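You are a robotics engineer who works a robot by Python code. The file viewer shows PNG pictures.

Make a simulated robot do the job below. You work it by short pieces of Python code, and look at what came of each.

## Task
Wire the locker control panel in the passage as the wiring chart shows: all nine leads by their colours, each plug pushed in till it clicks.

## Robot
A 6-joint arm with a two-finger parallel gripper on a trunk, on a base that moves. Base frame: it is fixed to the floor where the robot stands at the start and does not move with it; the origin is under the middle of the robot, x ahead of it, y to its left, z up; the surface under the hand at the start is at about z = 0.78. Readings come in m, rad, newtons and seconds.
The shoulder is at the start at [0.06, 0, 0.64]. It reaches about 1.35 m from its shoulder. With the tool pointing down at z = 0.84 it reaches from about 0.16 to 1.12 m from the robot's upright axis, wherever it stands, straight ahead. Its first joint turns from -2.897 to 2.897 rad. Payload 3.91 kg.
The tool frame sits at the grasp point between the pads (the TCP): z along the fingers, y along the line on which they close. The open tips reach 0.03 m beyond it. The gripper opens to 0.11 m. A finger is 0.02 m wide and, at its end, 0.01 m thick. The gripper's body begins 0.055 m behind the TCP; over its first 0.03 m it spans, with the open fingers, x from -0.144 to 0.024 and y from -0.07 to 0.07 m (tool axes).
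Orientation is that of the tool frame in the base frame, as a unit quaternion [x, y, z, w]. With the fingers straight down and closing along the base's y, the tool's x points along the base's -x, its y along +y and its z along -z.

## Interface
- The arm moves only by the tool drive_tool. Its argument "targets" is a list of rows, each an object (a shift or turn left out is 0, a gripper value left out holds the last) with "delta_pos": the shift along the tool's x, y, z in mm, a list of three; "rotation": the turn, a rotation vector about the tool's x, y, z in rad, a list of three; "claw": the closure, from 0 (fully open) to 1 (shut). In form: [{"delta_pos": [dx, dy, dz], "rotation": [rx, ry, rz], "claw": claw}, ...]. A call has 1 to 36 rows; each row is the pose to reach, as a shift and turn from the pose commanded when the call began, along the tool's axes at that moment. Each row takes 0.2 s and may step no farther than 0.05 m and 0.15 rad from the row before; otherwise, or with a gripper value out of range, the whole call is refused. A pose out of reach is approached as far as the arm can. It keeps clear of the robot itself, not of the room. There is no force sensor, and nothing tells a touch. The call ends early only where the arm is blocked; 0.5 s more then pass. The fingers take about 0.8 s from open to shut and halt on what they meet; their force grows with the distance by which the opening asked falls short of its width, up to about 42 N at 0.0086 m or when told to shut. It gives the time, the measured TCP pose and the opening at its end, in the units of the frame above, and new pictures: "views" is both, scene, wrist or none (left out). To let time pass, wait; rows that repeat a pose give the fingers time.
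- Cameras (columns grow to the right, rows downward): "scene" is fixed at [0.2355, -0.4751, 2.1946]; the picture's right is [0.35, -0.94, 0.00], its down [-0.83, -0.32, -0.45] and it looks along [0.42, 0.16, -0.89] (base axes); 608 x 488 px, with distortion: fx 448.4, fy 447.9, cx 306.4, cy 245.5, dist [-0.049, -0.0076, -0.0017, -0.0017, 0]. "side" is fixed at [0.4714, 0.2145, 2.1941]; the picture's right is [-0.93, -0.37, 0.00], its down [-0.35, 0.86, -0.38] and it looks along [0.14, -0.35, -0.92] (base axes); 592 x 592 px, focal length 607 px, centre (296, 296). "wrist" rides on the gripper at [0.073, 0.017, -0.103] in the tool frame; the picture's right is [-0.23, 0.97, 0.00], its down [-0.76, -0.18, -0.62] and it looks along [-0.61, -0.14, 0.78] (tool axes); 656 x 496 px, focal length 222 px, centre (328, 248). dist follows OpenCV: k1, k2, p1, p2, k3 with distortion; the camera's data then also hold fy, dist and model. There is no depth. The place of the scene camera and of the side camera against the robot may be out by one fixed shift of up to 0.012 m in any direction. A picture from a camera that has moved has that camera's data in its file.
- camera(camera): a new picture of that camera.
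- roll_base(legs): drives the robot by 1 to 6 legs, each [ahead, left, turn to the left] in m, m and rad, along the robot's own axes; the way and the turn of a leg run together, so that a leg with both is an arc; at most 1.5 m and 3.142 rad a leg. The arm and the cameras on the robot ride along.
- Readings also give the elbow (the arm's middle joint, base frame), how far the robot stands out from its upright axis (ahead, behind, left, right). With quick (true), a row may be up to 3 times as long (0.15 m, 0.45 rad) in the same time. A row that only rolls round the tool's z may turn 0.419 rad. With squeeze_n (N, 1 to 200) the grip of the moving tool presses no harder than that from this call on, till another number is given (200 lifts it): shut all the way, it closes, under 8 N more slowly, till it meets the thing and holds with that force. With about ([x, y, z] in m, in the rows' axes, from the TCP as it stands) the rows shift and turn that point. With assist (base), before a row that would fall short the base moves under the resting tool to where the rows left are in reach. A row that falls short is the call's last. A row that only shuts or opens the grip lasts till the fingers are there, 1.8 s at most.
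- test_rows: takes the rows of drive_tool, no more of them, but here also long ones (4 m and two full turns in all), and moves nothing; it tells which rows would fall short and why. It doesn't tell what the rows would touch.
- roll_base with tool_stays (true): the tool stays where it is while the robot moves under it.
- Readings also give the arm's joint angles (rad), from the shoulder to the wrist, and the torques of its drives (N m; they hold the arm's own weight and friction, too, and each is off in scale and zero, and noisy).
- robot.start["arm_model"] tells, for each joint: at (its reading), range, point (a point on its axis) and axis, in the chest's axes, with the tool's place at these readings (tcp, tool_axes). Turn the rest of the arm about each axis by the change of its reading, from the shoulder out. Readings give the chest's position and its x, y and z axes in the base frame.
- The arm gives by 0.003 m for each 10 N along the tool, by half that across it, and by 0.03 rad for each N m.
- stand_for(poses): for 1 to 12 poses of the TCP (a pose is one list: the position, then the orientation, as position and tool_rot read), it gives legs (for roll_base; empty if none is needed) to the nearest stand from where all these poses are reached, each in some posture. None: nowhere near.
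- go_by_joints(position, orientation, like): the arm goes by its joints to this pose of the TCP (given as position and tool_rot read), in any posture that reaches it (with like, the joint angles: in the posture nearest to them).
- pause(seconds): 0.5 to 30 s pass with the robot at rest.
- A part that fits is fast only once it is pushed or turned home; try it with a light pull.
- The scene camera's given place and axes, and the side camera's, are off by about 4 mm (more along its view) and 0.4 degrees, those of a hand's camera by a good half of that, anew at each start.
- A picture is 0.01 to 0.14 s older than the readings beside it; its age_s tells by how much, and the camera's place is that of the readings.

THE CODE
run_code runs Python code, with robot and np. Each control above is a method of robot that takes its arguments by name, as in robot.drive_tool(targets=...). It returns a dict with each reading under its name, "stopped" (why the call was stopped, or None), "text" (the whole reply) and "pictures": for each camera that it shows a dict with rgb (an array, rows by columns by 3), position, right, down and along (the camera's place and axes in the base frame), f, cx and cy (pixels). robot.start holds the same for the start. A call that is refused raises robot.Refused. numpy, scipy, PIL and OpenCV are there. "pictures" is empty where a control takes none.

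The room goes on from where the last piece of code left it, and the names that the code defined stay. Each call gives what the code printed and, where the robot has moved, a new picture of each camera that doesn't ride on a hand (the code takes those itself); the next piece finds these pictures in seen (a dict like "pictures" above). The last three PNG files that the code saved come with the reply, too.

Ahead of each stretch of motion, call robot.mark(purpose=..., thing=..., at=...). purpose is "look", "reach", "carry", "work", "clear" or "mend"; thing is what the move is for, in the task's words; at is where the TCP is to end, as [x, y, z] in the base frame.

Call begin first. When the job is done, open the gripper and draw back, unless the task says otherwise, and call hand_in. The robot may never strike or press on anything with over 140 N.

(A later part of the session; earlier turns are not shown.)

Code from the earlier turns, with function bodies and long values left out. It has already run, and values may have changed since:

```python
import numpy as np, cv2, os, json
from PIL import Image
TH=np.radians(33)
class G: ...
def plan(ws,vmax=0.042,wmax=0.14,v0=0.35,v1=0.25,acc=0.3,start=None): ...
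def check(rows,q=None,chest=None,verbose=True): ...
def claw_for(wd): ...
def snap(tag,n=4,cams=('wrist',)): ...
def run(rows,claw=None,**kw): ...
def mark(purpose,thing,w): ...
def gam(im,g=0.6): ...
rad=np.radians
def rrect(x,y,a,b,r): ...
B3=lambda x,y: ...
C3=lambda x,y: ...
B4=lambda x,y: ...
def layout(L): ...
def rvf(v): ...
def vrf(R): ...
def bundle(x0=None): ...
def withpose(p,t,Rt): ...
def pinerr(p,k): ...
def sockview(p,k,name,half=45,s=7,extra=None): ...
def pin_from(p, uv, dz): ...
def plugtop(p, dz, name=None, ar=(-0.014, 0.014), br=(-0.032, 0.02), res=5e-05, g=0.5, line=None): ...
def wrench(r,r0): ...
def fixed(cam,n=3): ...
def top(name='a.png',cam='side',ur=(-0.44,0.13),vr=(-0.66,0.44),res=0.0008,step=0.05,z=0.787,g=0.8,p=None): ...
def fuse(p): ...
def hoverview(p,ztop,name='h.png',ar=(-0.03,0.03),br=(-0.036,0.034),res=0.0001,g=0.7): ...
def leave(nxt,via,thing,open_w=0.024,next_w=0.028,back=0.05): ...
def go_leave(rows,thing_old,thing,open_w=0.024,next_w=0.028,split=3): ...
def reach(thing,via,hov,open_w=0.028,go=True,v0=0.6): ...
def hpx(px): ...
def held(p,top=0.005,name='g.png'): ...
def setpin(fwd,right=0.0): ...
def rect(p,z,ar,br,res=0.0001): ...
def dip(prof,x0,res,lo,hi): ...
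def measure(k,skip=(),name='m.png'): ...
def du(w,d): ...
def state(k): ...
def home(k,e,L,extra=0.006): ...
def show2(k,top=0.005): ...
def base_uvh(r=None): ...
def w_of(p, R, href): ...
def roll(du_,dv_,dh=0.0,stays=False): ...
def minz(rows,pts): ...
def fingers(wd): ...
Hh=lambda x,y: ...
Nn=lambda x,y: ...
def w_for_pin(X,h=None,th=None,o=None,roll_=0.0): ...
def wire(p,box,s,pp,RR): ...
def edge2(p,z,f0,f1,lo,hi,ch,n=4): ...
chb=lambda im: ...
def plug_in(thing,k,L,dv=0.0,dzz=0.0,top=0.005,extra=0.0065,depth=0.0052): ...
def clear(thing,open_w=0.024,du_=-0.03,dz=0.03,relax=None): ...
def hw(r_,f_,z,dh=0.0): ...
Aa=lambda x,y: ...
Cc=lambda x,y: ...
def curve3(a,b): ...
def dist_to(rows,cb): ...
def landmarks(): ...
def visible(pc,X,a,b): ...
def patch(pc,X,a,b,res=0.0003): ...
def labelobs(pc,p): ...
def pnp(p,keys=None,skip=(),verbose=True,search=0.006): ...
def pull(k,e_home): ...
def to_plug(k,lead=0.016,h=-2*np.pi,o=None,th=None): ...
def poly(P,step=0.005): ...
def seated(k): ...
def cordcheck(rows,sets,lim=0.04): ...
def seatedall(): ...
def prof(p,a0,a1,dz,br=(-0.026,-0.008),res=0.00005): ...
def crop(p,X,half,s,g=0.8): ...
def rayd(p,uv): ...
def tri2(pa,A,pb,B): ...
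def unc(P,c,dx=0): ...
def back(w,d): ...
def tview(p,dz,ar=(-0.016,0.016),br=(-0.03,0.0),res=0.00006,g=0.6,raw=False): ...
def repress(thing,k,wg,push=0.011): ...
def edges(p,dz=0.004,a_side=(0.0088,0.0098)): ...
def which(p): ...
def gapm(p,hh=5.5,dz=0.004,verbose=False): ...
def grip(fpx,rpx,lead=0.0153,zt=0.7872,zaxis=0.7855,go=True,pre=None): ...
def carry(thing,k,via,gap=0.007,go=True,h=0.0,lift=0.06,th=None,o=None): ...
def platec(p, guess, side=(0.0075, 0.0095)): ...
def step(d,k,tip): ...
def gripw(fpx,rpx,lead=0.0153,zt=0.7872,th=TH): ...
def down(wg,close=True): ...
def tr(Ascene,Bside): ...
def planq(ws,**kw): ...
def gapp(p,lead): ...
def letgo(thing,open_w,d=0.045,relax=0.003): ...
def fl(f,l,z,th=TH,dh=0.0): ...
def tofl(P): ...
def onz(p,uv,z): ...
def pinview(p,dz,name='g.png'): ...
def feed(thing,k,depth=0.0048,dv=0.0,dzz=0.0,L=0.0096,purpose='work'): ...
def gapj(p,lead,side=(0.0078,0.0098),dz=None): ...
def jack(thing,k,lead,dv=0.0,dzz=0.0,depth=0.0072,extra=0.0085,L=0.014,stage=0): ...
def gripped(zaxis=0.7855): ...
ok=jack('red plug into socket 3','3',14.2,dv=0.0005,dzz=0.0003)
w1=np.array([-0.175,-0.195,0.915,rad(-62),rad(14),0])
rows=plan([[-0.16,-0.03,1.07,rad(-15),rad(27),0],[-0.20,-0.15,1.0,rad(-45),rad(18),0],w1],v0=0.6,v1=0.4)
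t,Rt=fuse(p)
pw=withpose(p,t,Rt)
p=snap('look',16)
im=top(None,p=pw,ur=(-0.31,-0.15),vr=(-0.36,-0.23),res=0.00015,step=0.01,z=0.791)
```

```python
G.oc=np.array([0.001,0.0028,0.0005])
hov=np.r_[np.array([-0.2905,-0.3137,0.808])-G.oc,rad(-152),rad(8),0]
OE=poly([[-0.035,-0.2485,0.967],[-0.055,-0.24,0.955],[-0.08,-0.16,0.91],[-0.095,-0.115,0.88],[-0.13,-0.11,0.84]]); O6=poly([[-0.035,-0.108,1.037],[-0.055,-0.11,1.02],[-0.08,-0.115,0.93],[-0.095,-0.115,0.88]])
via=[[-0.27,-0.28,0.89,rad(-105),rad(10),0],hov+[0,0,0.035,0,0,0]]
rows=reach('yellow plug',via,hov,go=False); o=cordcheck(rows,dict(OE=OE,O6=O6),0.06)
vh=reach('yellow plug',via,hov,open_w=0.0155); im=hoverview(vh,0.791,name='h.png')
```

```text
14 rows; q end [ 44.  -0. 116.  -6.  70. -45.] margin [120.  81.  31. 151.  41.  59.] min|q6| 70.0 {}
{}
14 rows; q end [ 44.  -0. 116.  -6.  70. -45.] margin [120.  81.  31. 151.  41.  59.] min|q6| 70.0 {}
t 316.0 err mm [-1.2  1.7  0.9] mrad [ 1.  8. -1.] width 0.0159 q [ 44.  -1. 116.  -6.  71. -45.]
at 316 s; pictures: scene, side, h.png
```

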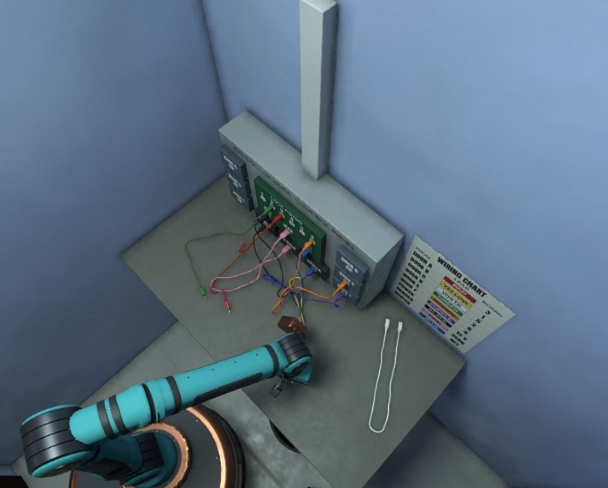

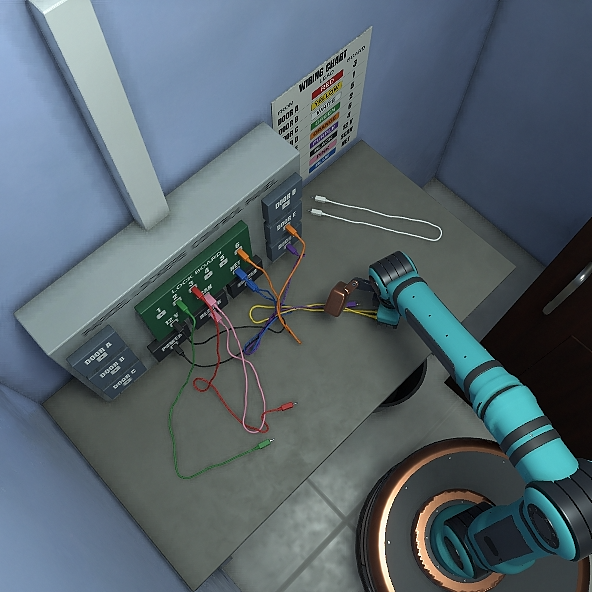

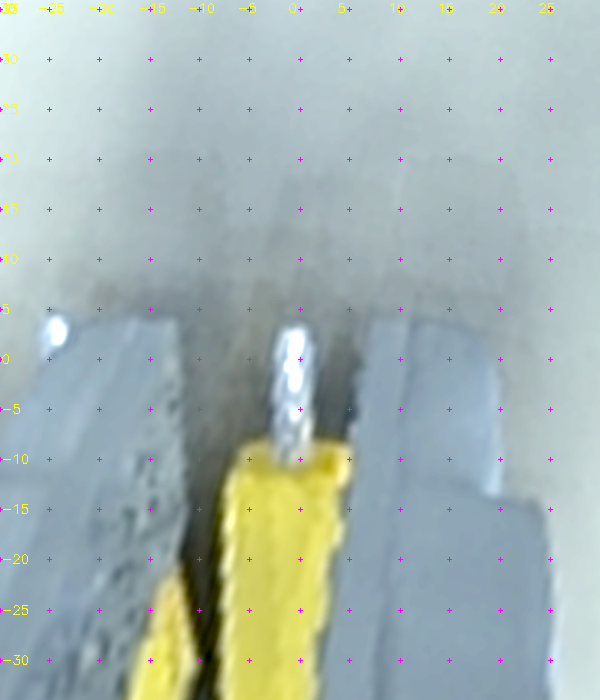

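```python
hoverview(G.vh,0.791,name='h.png')
p=robot.camera(camera='wrist')['pictures']['wrist']
Image.fromarray(p['rgb']).resize((1312,992),Image.LANCZOS).save('w.png')
```

```text
at 316 s; pictures: h.png, w.png
```

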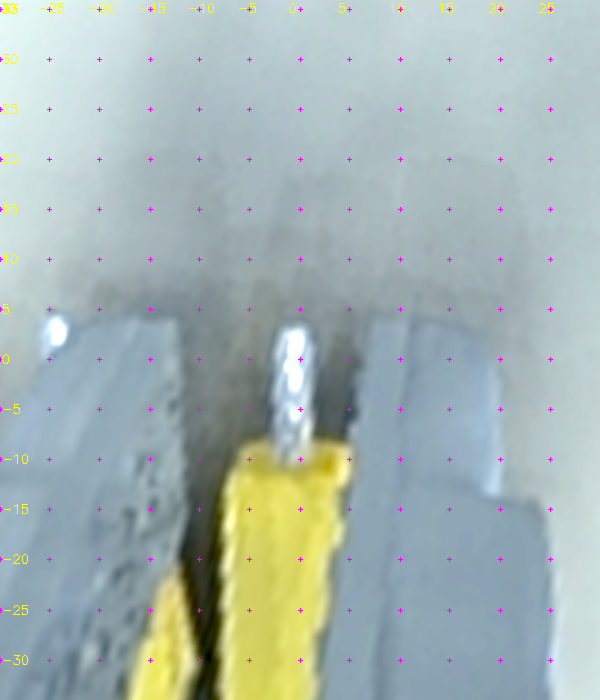

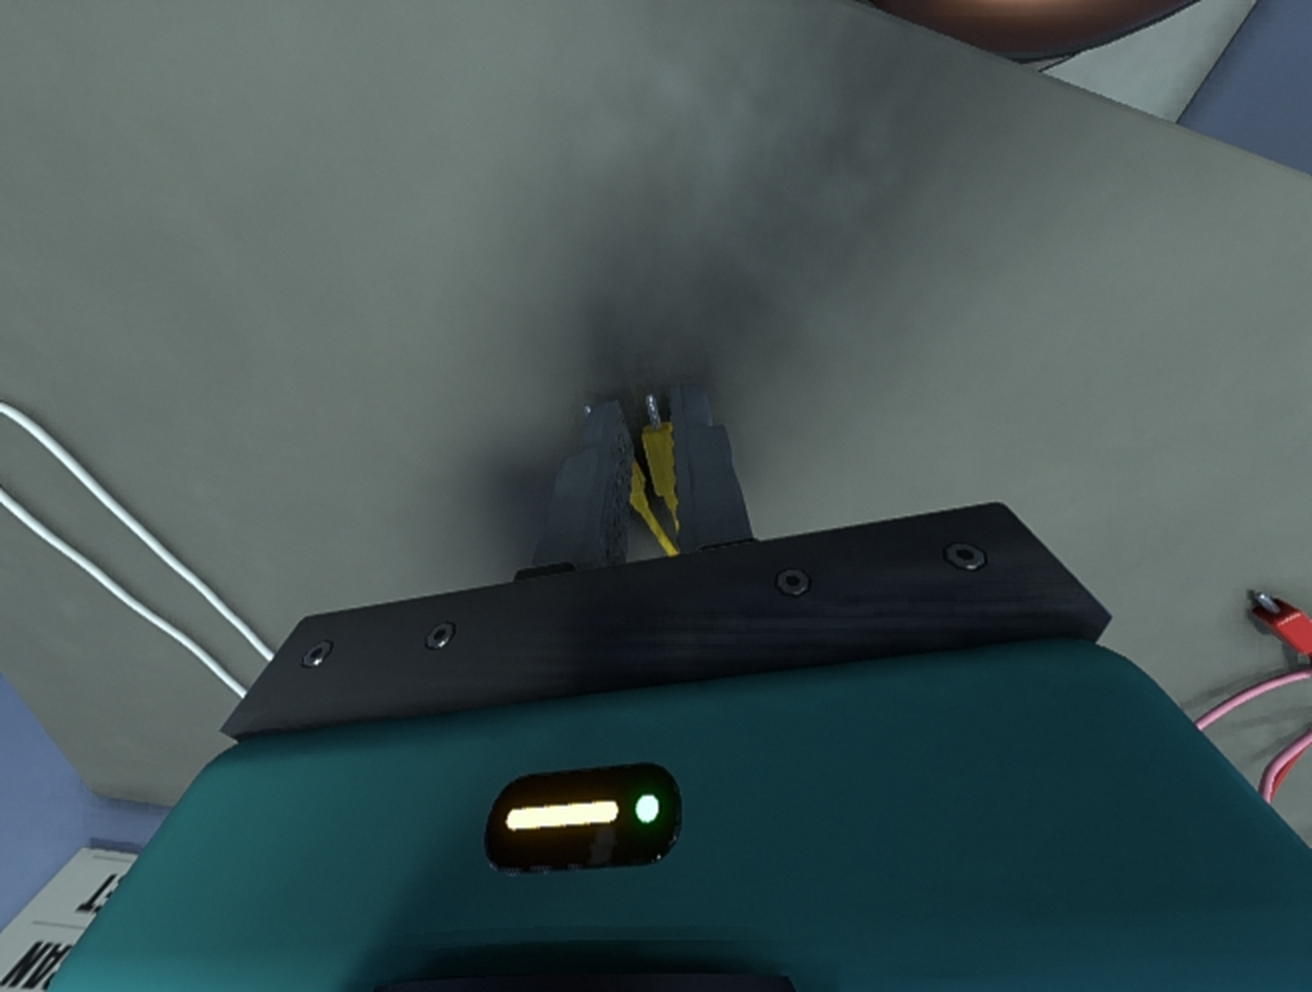

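```python
top('a.png','side'); top('b.png','scene')
p=fixed('scene'); Image.fromarray(gam(p['rgb'],0.8)).resize((1216,976),Image.LANCZOS).save('c.png')
print([(i,v['tag'],v['cam'],np.round(v['w'][:3],3).tolist(),round(np.degrees(v['w'][3]))) for i,v in enumerate(G.views)][-25:])
```

```text
[(127, 're', 'wrist', [0.002, 0.11, 0.856], 0), (128, 're', 'wrist', [-0.012, 0.11, 0.856], 0), (129, 'hover', 'wrist', [-0.146, 0.102, 0.855], -22), (130, 'cord', 'wrist', [-0.126, 0.091, 0.82], -22), (131, 'cord', 'wrist', [-0.275, 0.295, 0.803], -18), (132, 'hover', 'wrist', [-0.175, 0.085, 0.85], -42), (133, 'hover', 'wrist', [-0.118, 0.008, 0.803], -48), (134, 'cord', 'wrist', [-0.155, 0.066, 0.8], -45), (135, 'cord', 'wrist', [-0.243, -0.045, 0.786], -80), (136, 'hover', 'wrist', [-0.24, -0.075, 0.806], -87), (137, 'grip', 'wrist', [-0.228, -0.074, 0.79], -100), (138, 'cord', 'wrist', [-0.315, -0.03, 0.965], -28), (139, 'cord', 'wrist', [-0.445, 0.095, 0.885], -32), (140, 'mouth', 'wrist', [-0.032, 0.057, 1.039], 0), (141, 'in', 'wrist', [-0.017, 0.059, 1.039], 1), (142, 'in', 'wrist', [-0.001, 0.059, 1.039], 1), (143, 'in', 'wrist', [-0.013, 0.059, 1.039], 1), (144, 'hover', 'wrist', [-0.344, 0.022, 0.812], -104), (145, 'grip', 'wrist', [-0.343, 0.022, 0.787], -105), (146, 'mouth', 'wrist', [-0.03, 0.016, 1.038], 0), (147, 'in', 'wrist', [-0.017, 0.016, 1.038], 0), (148, 'in', 'wrist', [-0.002, 0.016, 1.038], 0), (149, 'in', 'wrist', [-0.011, 0.016, 1.038], 0), (150, 'look', 'wrist', [-0.175, -0.195, 0.915], -62), (151, 'hover', 'wrist', [-0.292, -0.316, 0.808], -152)]
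at 316 s; pictures: a.png, b.png, c.png
```

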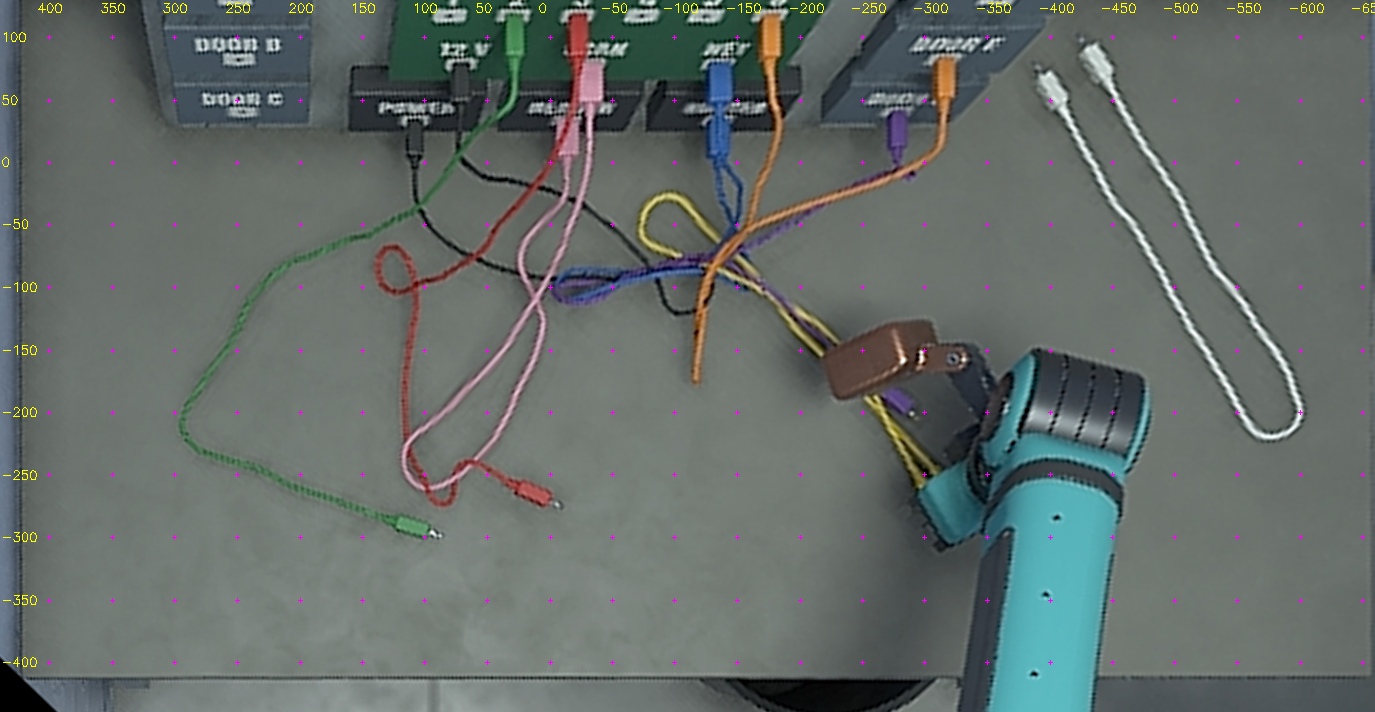

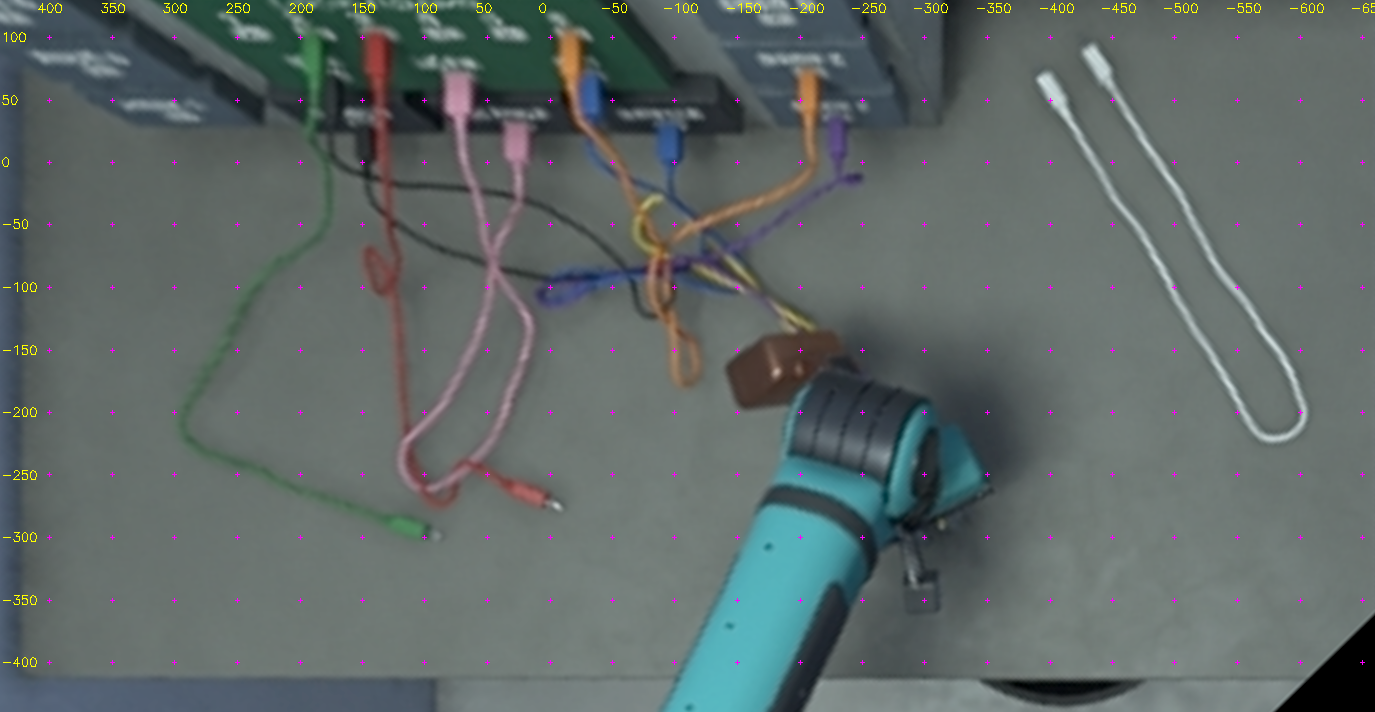

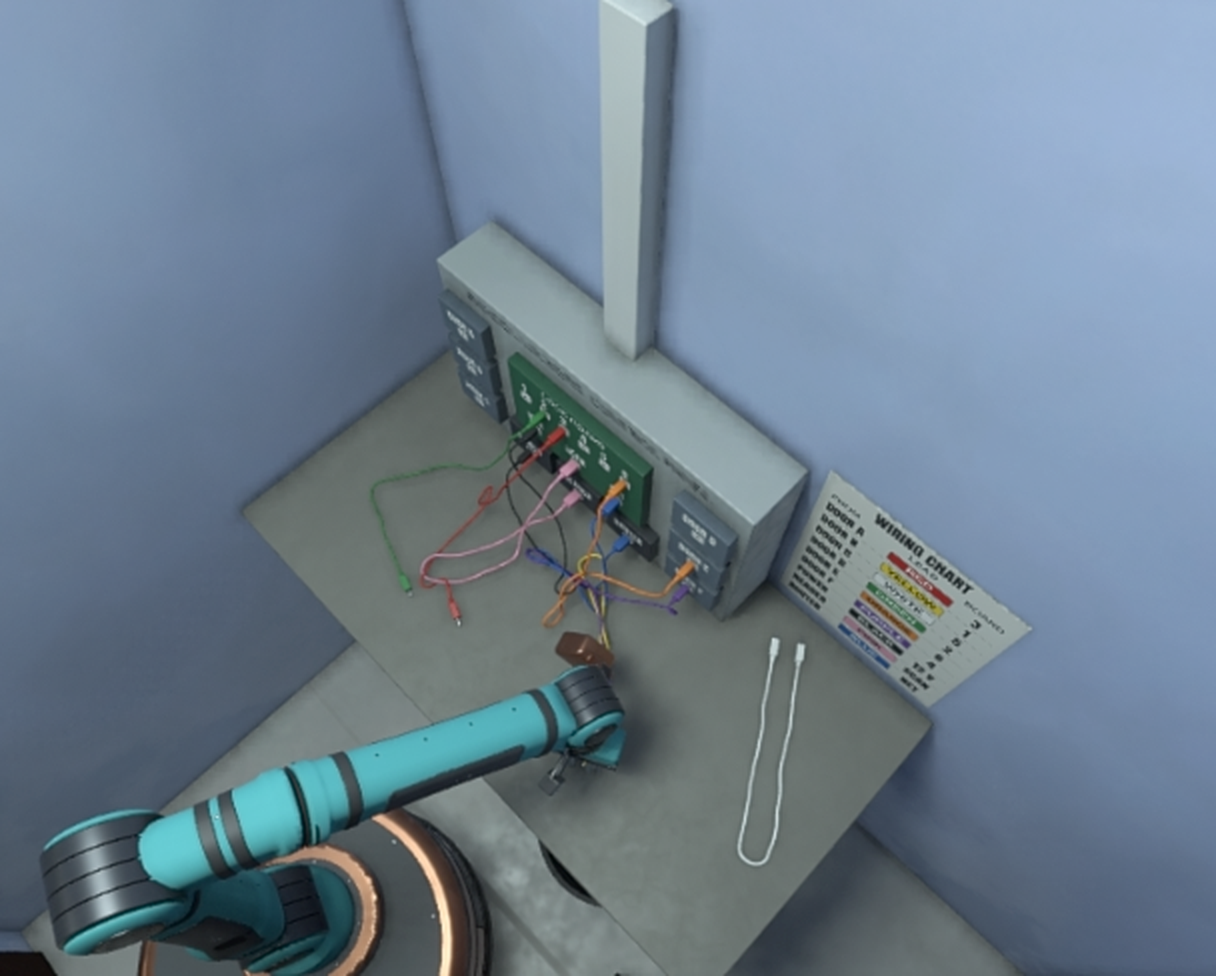

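```python
p=G.views[150]
Image.fromarray(gam(p['rgb'],0.7)).resize((1312,992),Image.LANCZOS).save('w.png')
t,Rt=fuse(p)
top('a.png',ur=(-0.30,0.0),vr=(-0.36,0.03),res=0.0003,step=0.02,z=0.785,g=0.7,p=withpose(p,t,Rt));
top('b.png','side',ur=(-0.30,0.0),vr=(-0.36,0.03),res=0.0003,step=0.02,z=0.785,g=0.7);
```

```text
at 316 s; pictures: w.png, a.png, b.png
```

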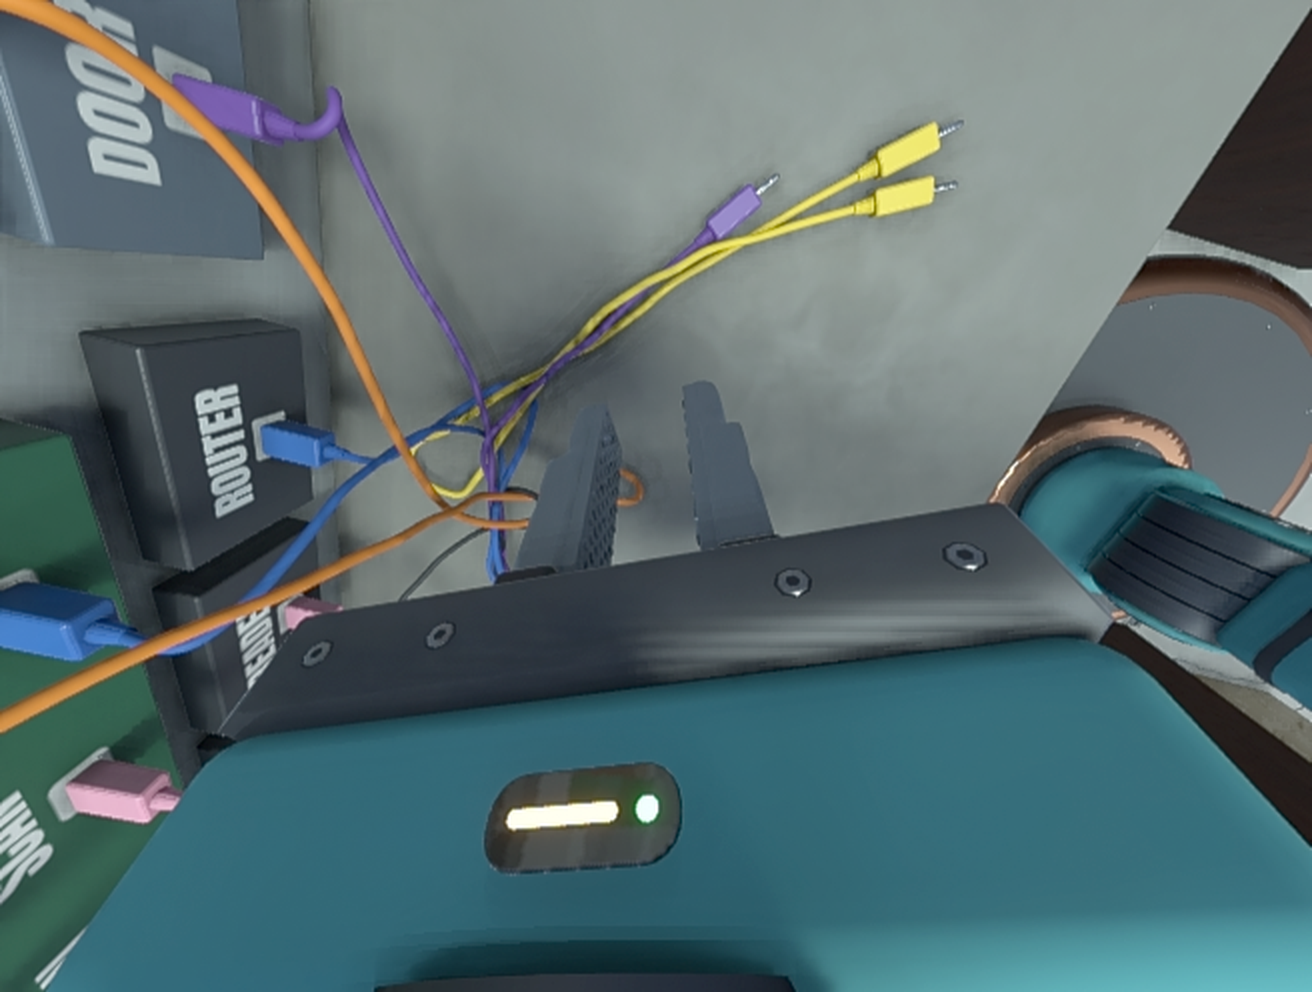

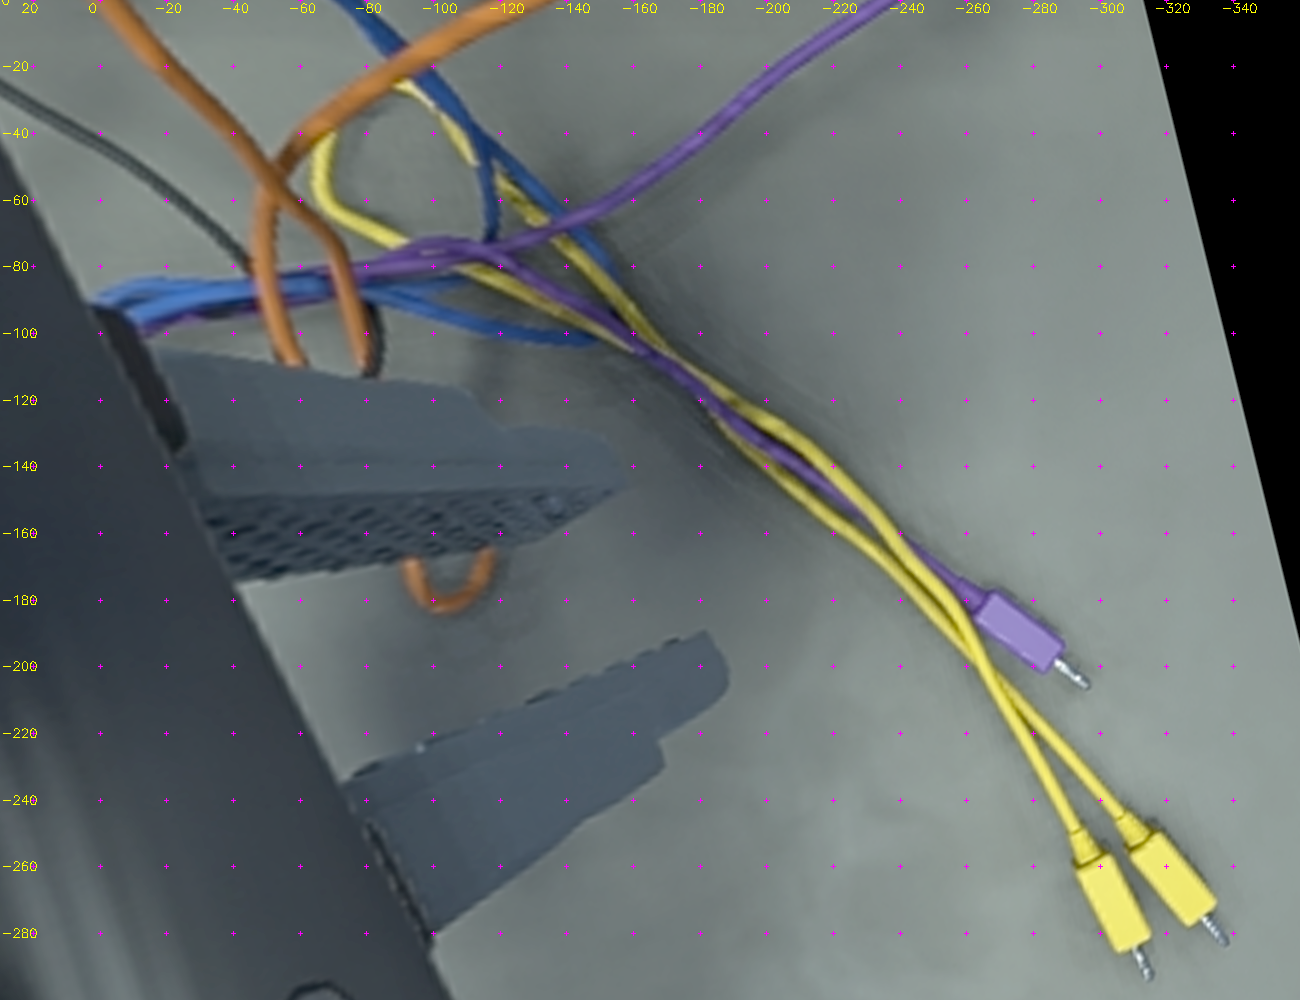

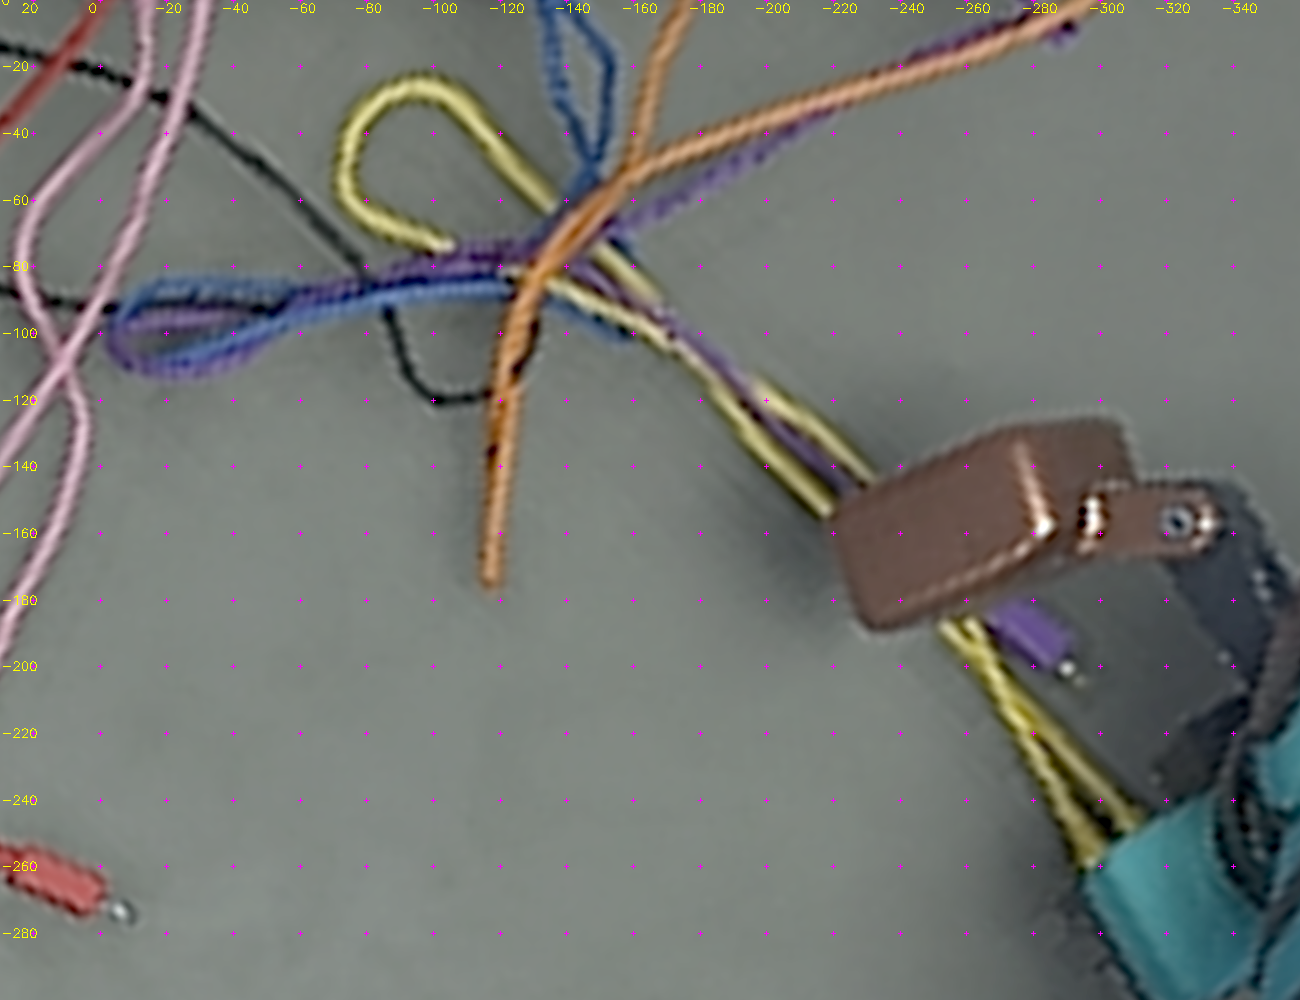

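```python
w1=hw(-1.3,0.5,0.7845); w1[4]=rad(8)
w2=hw(-1.8,-16.0,0.7845); w2[4]=rad(8)
wm=w1.copy(); wm[2]=0.795
rows=np.vstack([plan([wm,w1],vmax=0.016,wmax=0.08,v1=0.4),[0.55*w1+0.45*w2],[w2]])
check(rows)
mark('reach','yellow plug',w2)
r=run(np.vstack([rows,[w2]]),claw=[G.claw]*len(rows)+[1.0])
p=snap('grip',6)
hoverview(p,0.791,name='h.png')
Image.fromarray(gam(p['rgb'],0.7)).resize((1312,992),Image.LANCZOS).save('w.png')
```

```text
6 rows; q end [ 43.   2. 116.  -6.  68. -44.] margin [119.  84.  30. 158.  45. 127.] min|q6| 68.0 {}
t 318.0 err mm [-1.8  2.9  0.8] mrad [  3.   9. -10.] width 0.0108 q [ 43.   1. 116.  -6.  69. -43.]
at 318 s; pictures: scene, side, h.png, w.png
```

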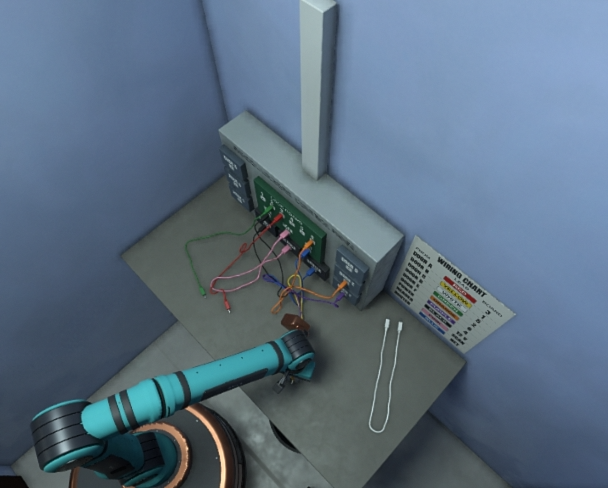

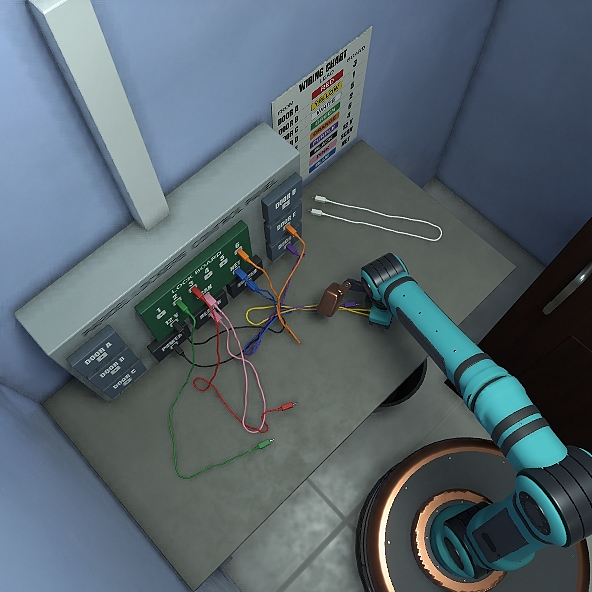

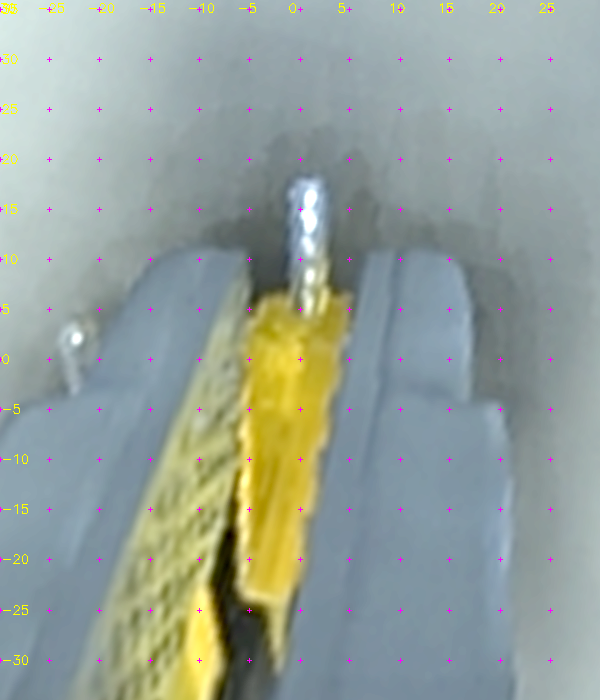

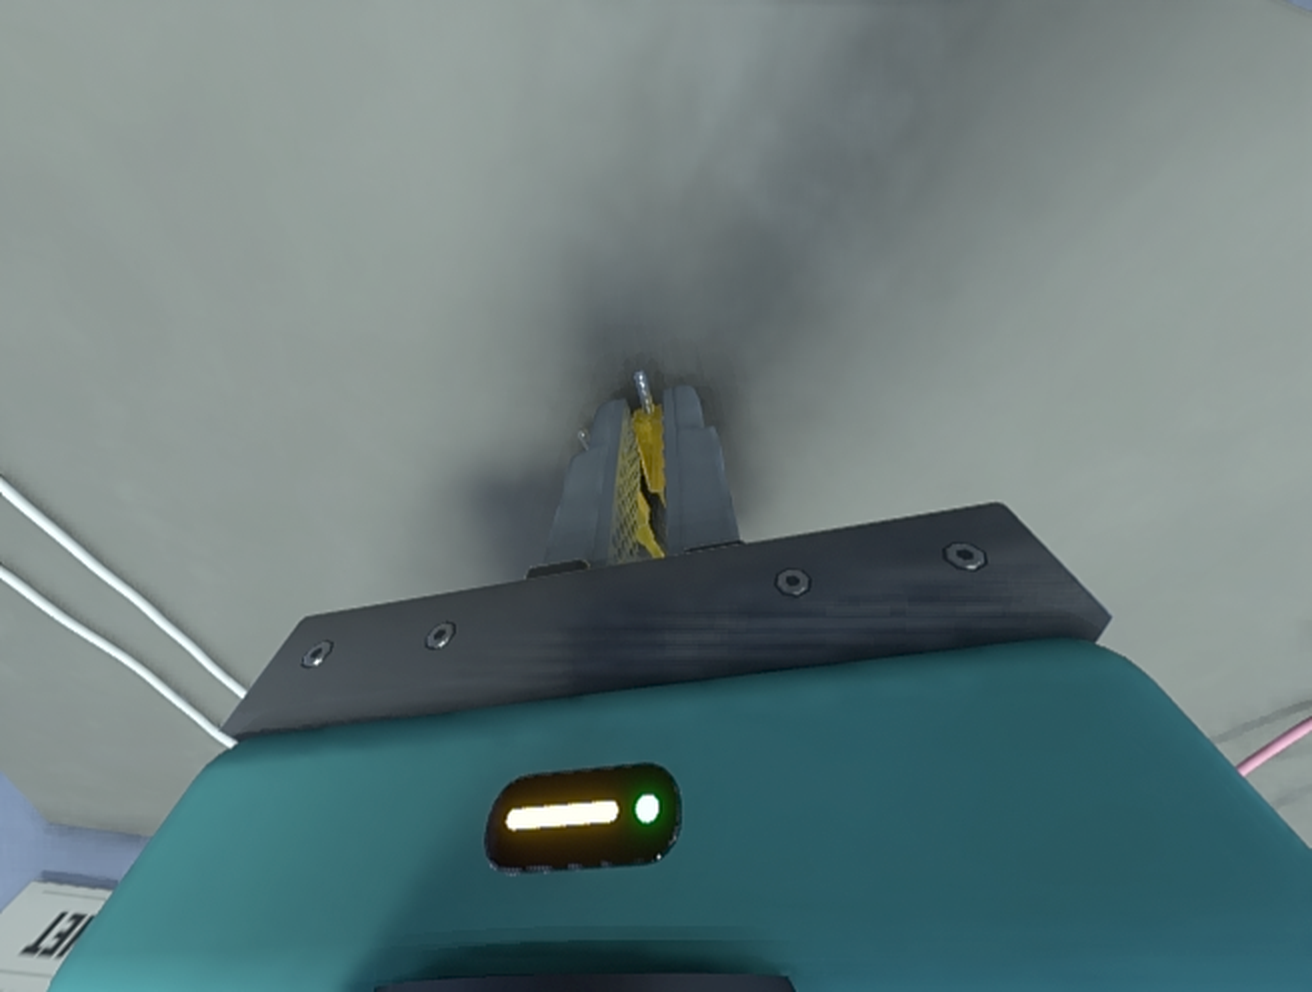

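```python
w0=G.w.copy()
ws=[w0+[0.001,-0.002,0.025,0,0,0], np.r_[-0.243,-0.35,0.825,rad(-131),rad(8),0], np.r_[-0.20,-0.383,0.803,rad(-111),rad(8),0], np.r_[-0.197,-0.386,0.7848,rad(-110),rad(8),0]]
rows=plan(ws,vmax=0.03,v1=0.2); check(rows); cordcheck(rows,seatedall())
mark('carry','yellow plug',ws[-1]); r=run(rows)
top('a.png','side',ur=(-0.36,0.0),vr=(-0.46,0.03),res=0.0004,step=0.02,z=0.785,g=0.7);
top('b.png','scene',ur=(-0.36,0.0),vr=(-0.46,0.03),res=0.0004,step=0.02,z=0.785,g=0.7);
p=snap('set',4); Image.fromarray(gam(p['rgb'],0.7)).resize((1312,992),Image.LANCZOS).save('w.png')
```

```text
9 rows; q end [ 47.   9. 107.  -9.  64. -88.] margin [117.  85.  32. 155.  45.  84.] min|q6| 64.0 {}
{('E', 'copper'): (39, 0.0)}
t 320.4 err mm [ 0.3  3.1 -0.2] mrad [ 2. -2. -3.] width 0.0108 q [ 47.   8. 108.  -9.  64. -87.]
at 320 s; pictures: scene, side, a.png, b.png, w.png
```

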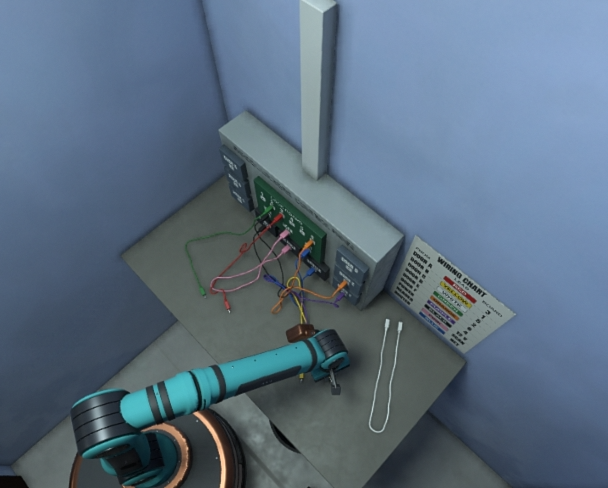

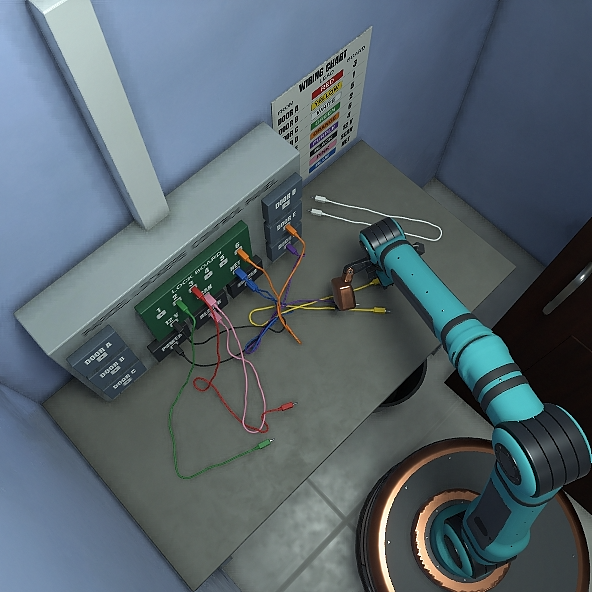

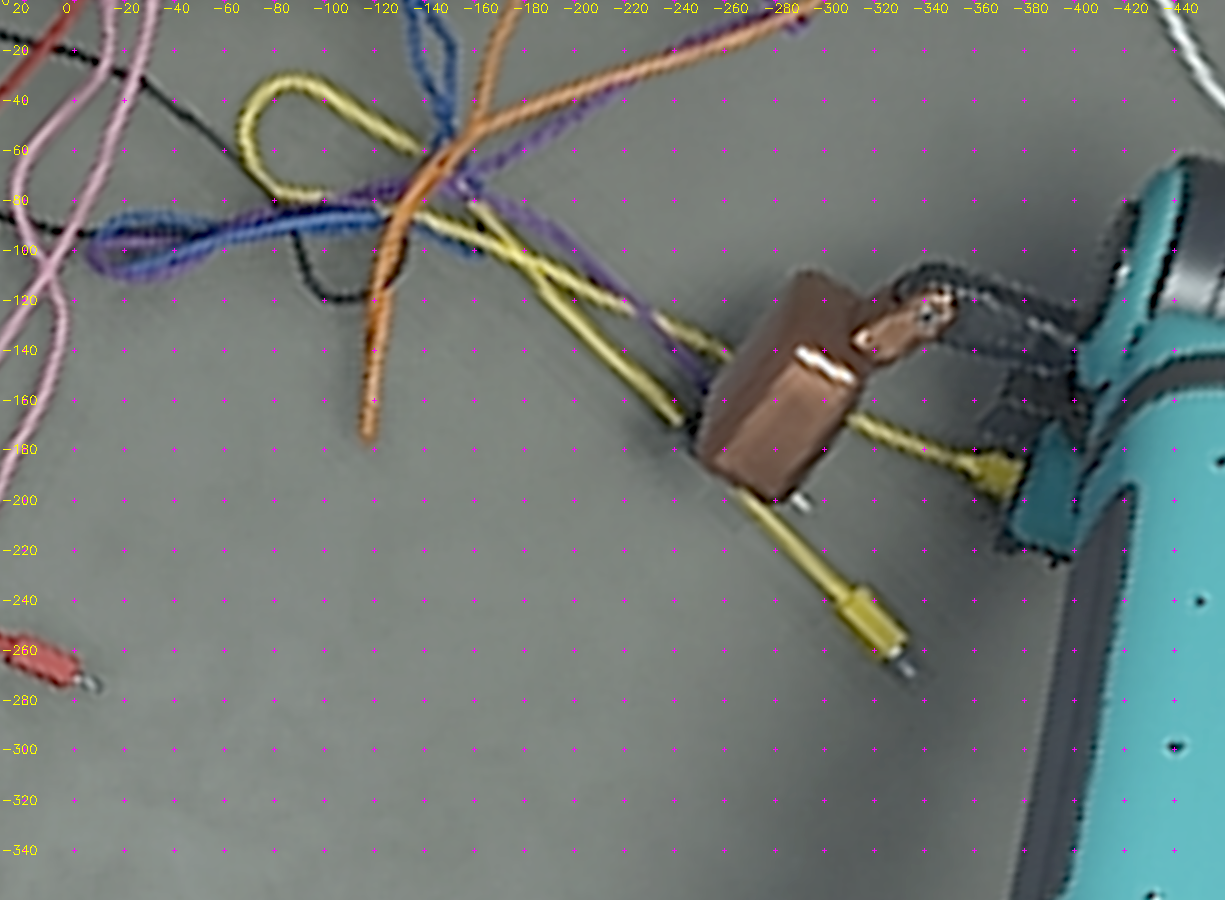

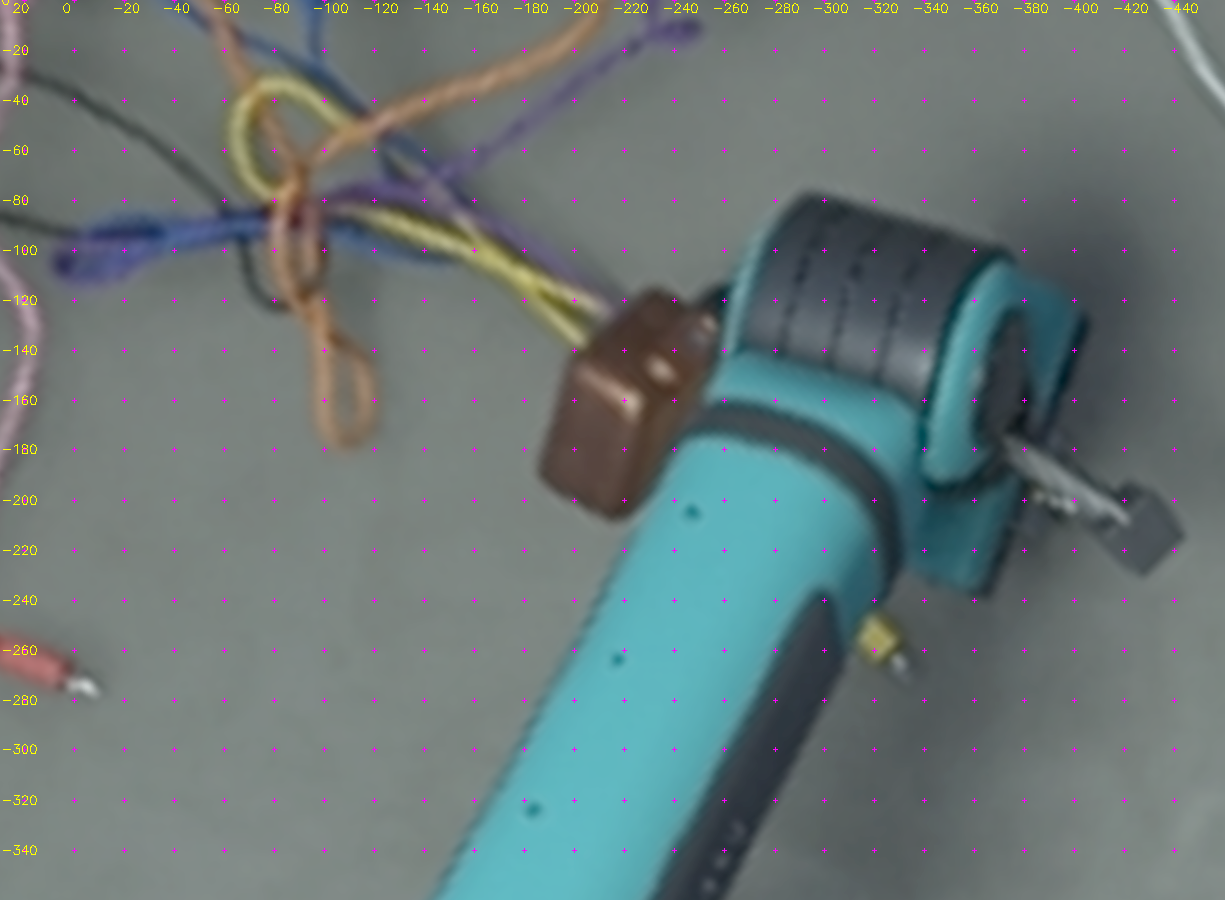

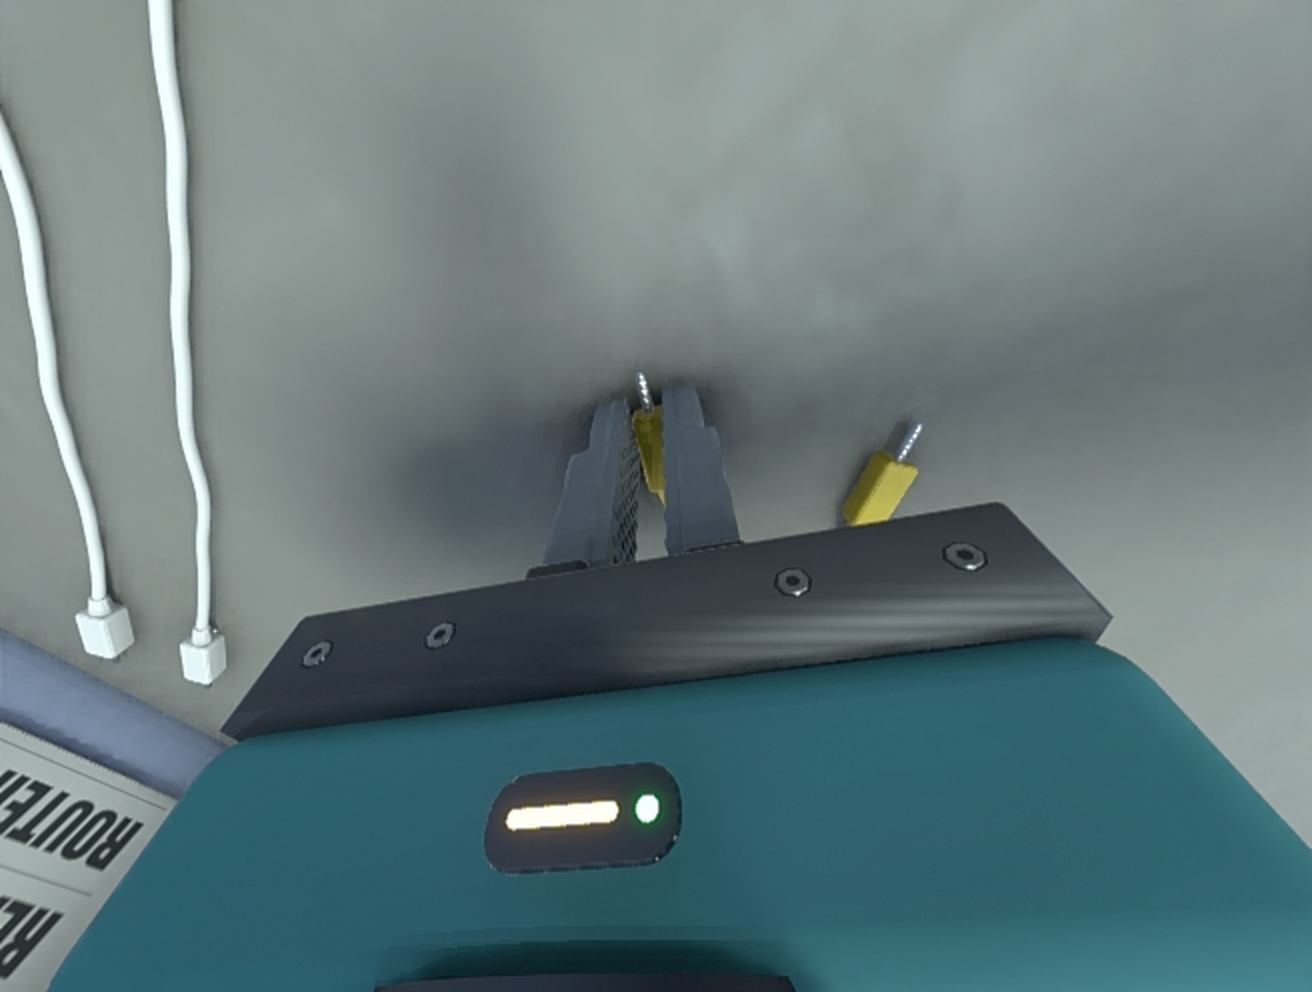

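```python
h=rad(-127); pos=np.r_[-0.188,-0.274,0.812]
hov=np.r_[pos-G.oc,h,rad(8),0]
w0=G.w.copy()
rows=plan([w0+[0,0.002,0.022,0,0,0],np.r_[-0.192,-0.33,0.822,rad(-119),rad(8),0],hov],v0=0.4); check(rows); cordcheck(rows,seatedall(),0.05)
mark('clear','yellow plug',w0+[0,0.002,0.022,0,0,0]); run([w0],claw=claw_for(0.022))
g=hov.copy(); g[2]=0.786; mark('reach','purple plug',g); run(rows,claw=claw_for(0.022))
G.vh=snap('hover',6); hoverview(G.vh,0.791,name='h.png')
top('a.png','side',ur=(-0.36,0.0),vr=(-0.46,0.03),res=0.0004,step=0.02,z=0.785,g=0.7);
```

```text
6 rows; q end [ 37.   7. 107.  -8.  70. -62.] margin [118.  91.  40. 155.  45.  85.] min|q6| 65.0 {}
{('E', 'copper'): (43, 1.5), ('E', 'body'): (39, 5.0), ('E', 'wrist'): (46, 5.0), ('NET', 'copper'): (45, 5.0), ('6', 'copper'): (38, 5.0)}
t 320.9 err mm [ 1.1  2.1 -1.9] mrad [ 3.  3. -2.] width 0.0218 q [ 47.   8. 107.  -9.  64. -87.]
t 322.8 err mm [-0.8  2.8 -0.6] mrad [ 0.  4. -3.] width 0.0218 q [ 37.   6. 108.  -8.  70. -62.]
at 323 s; pictures: scene, side, h.png, a.png
```

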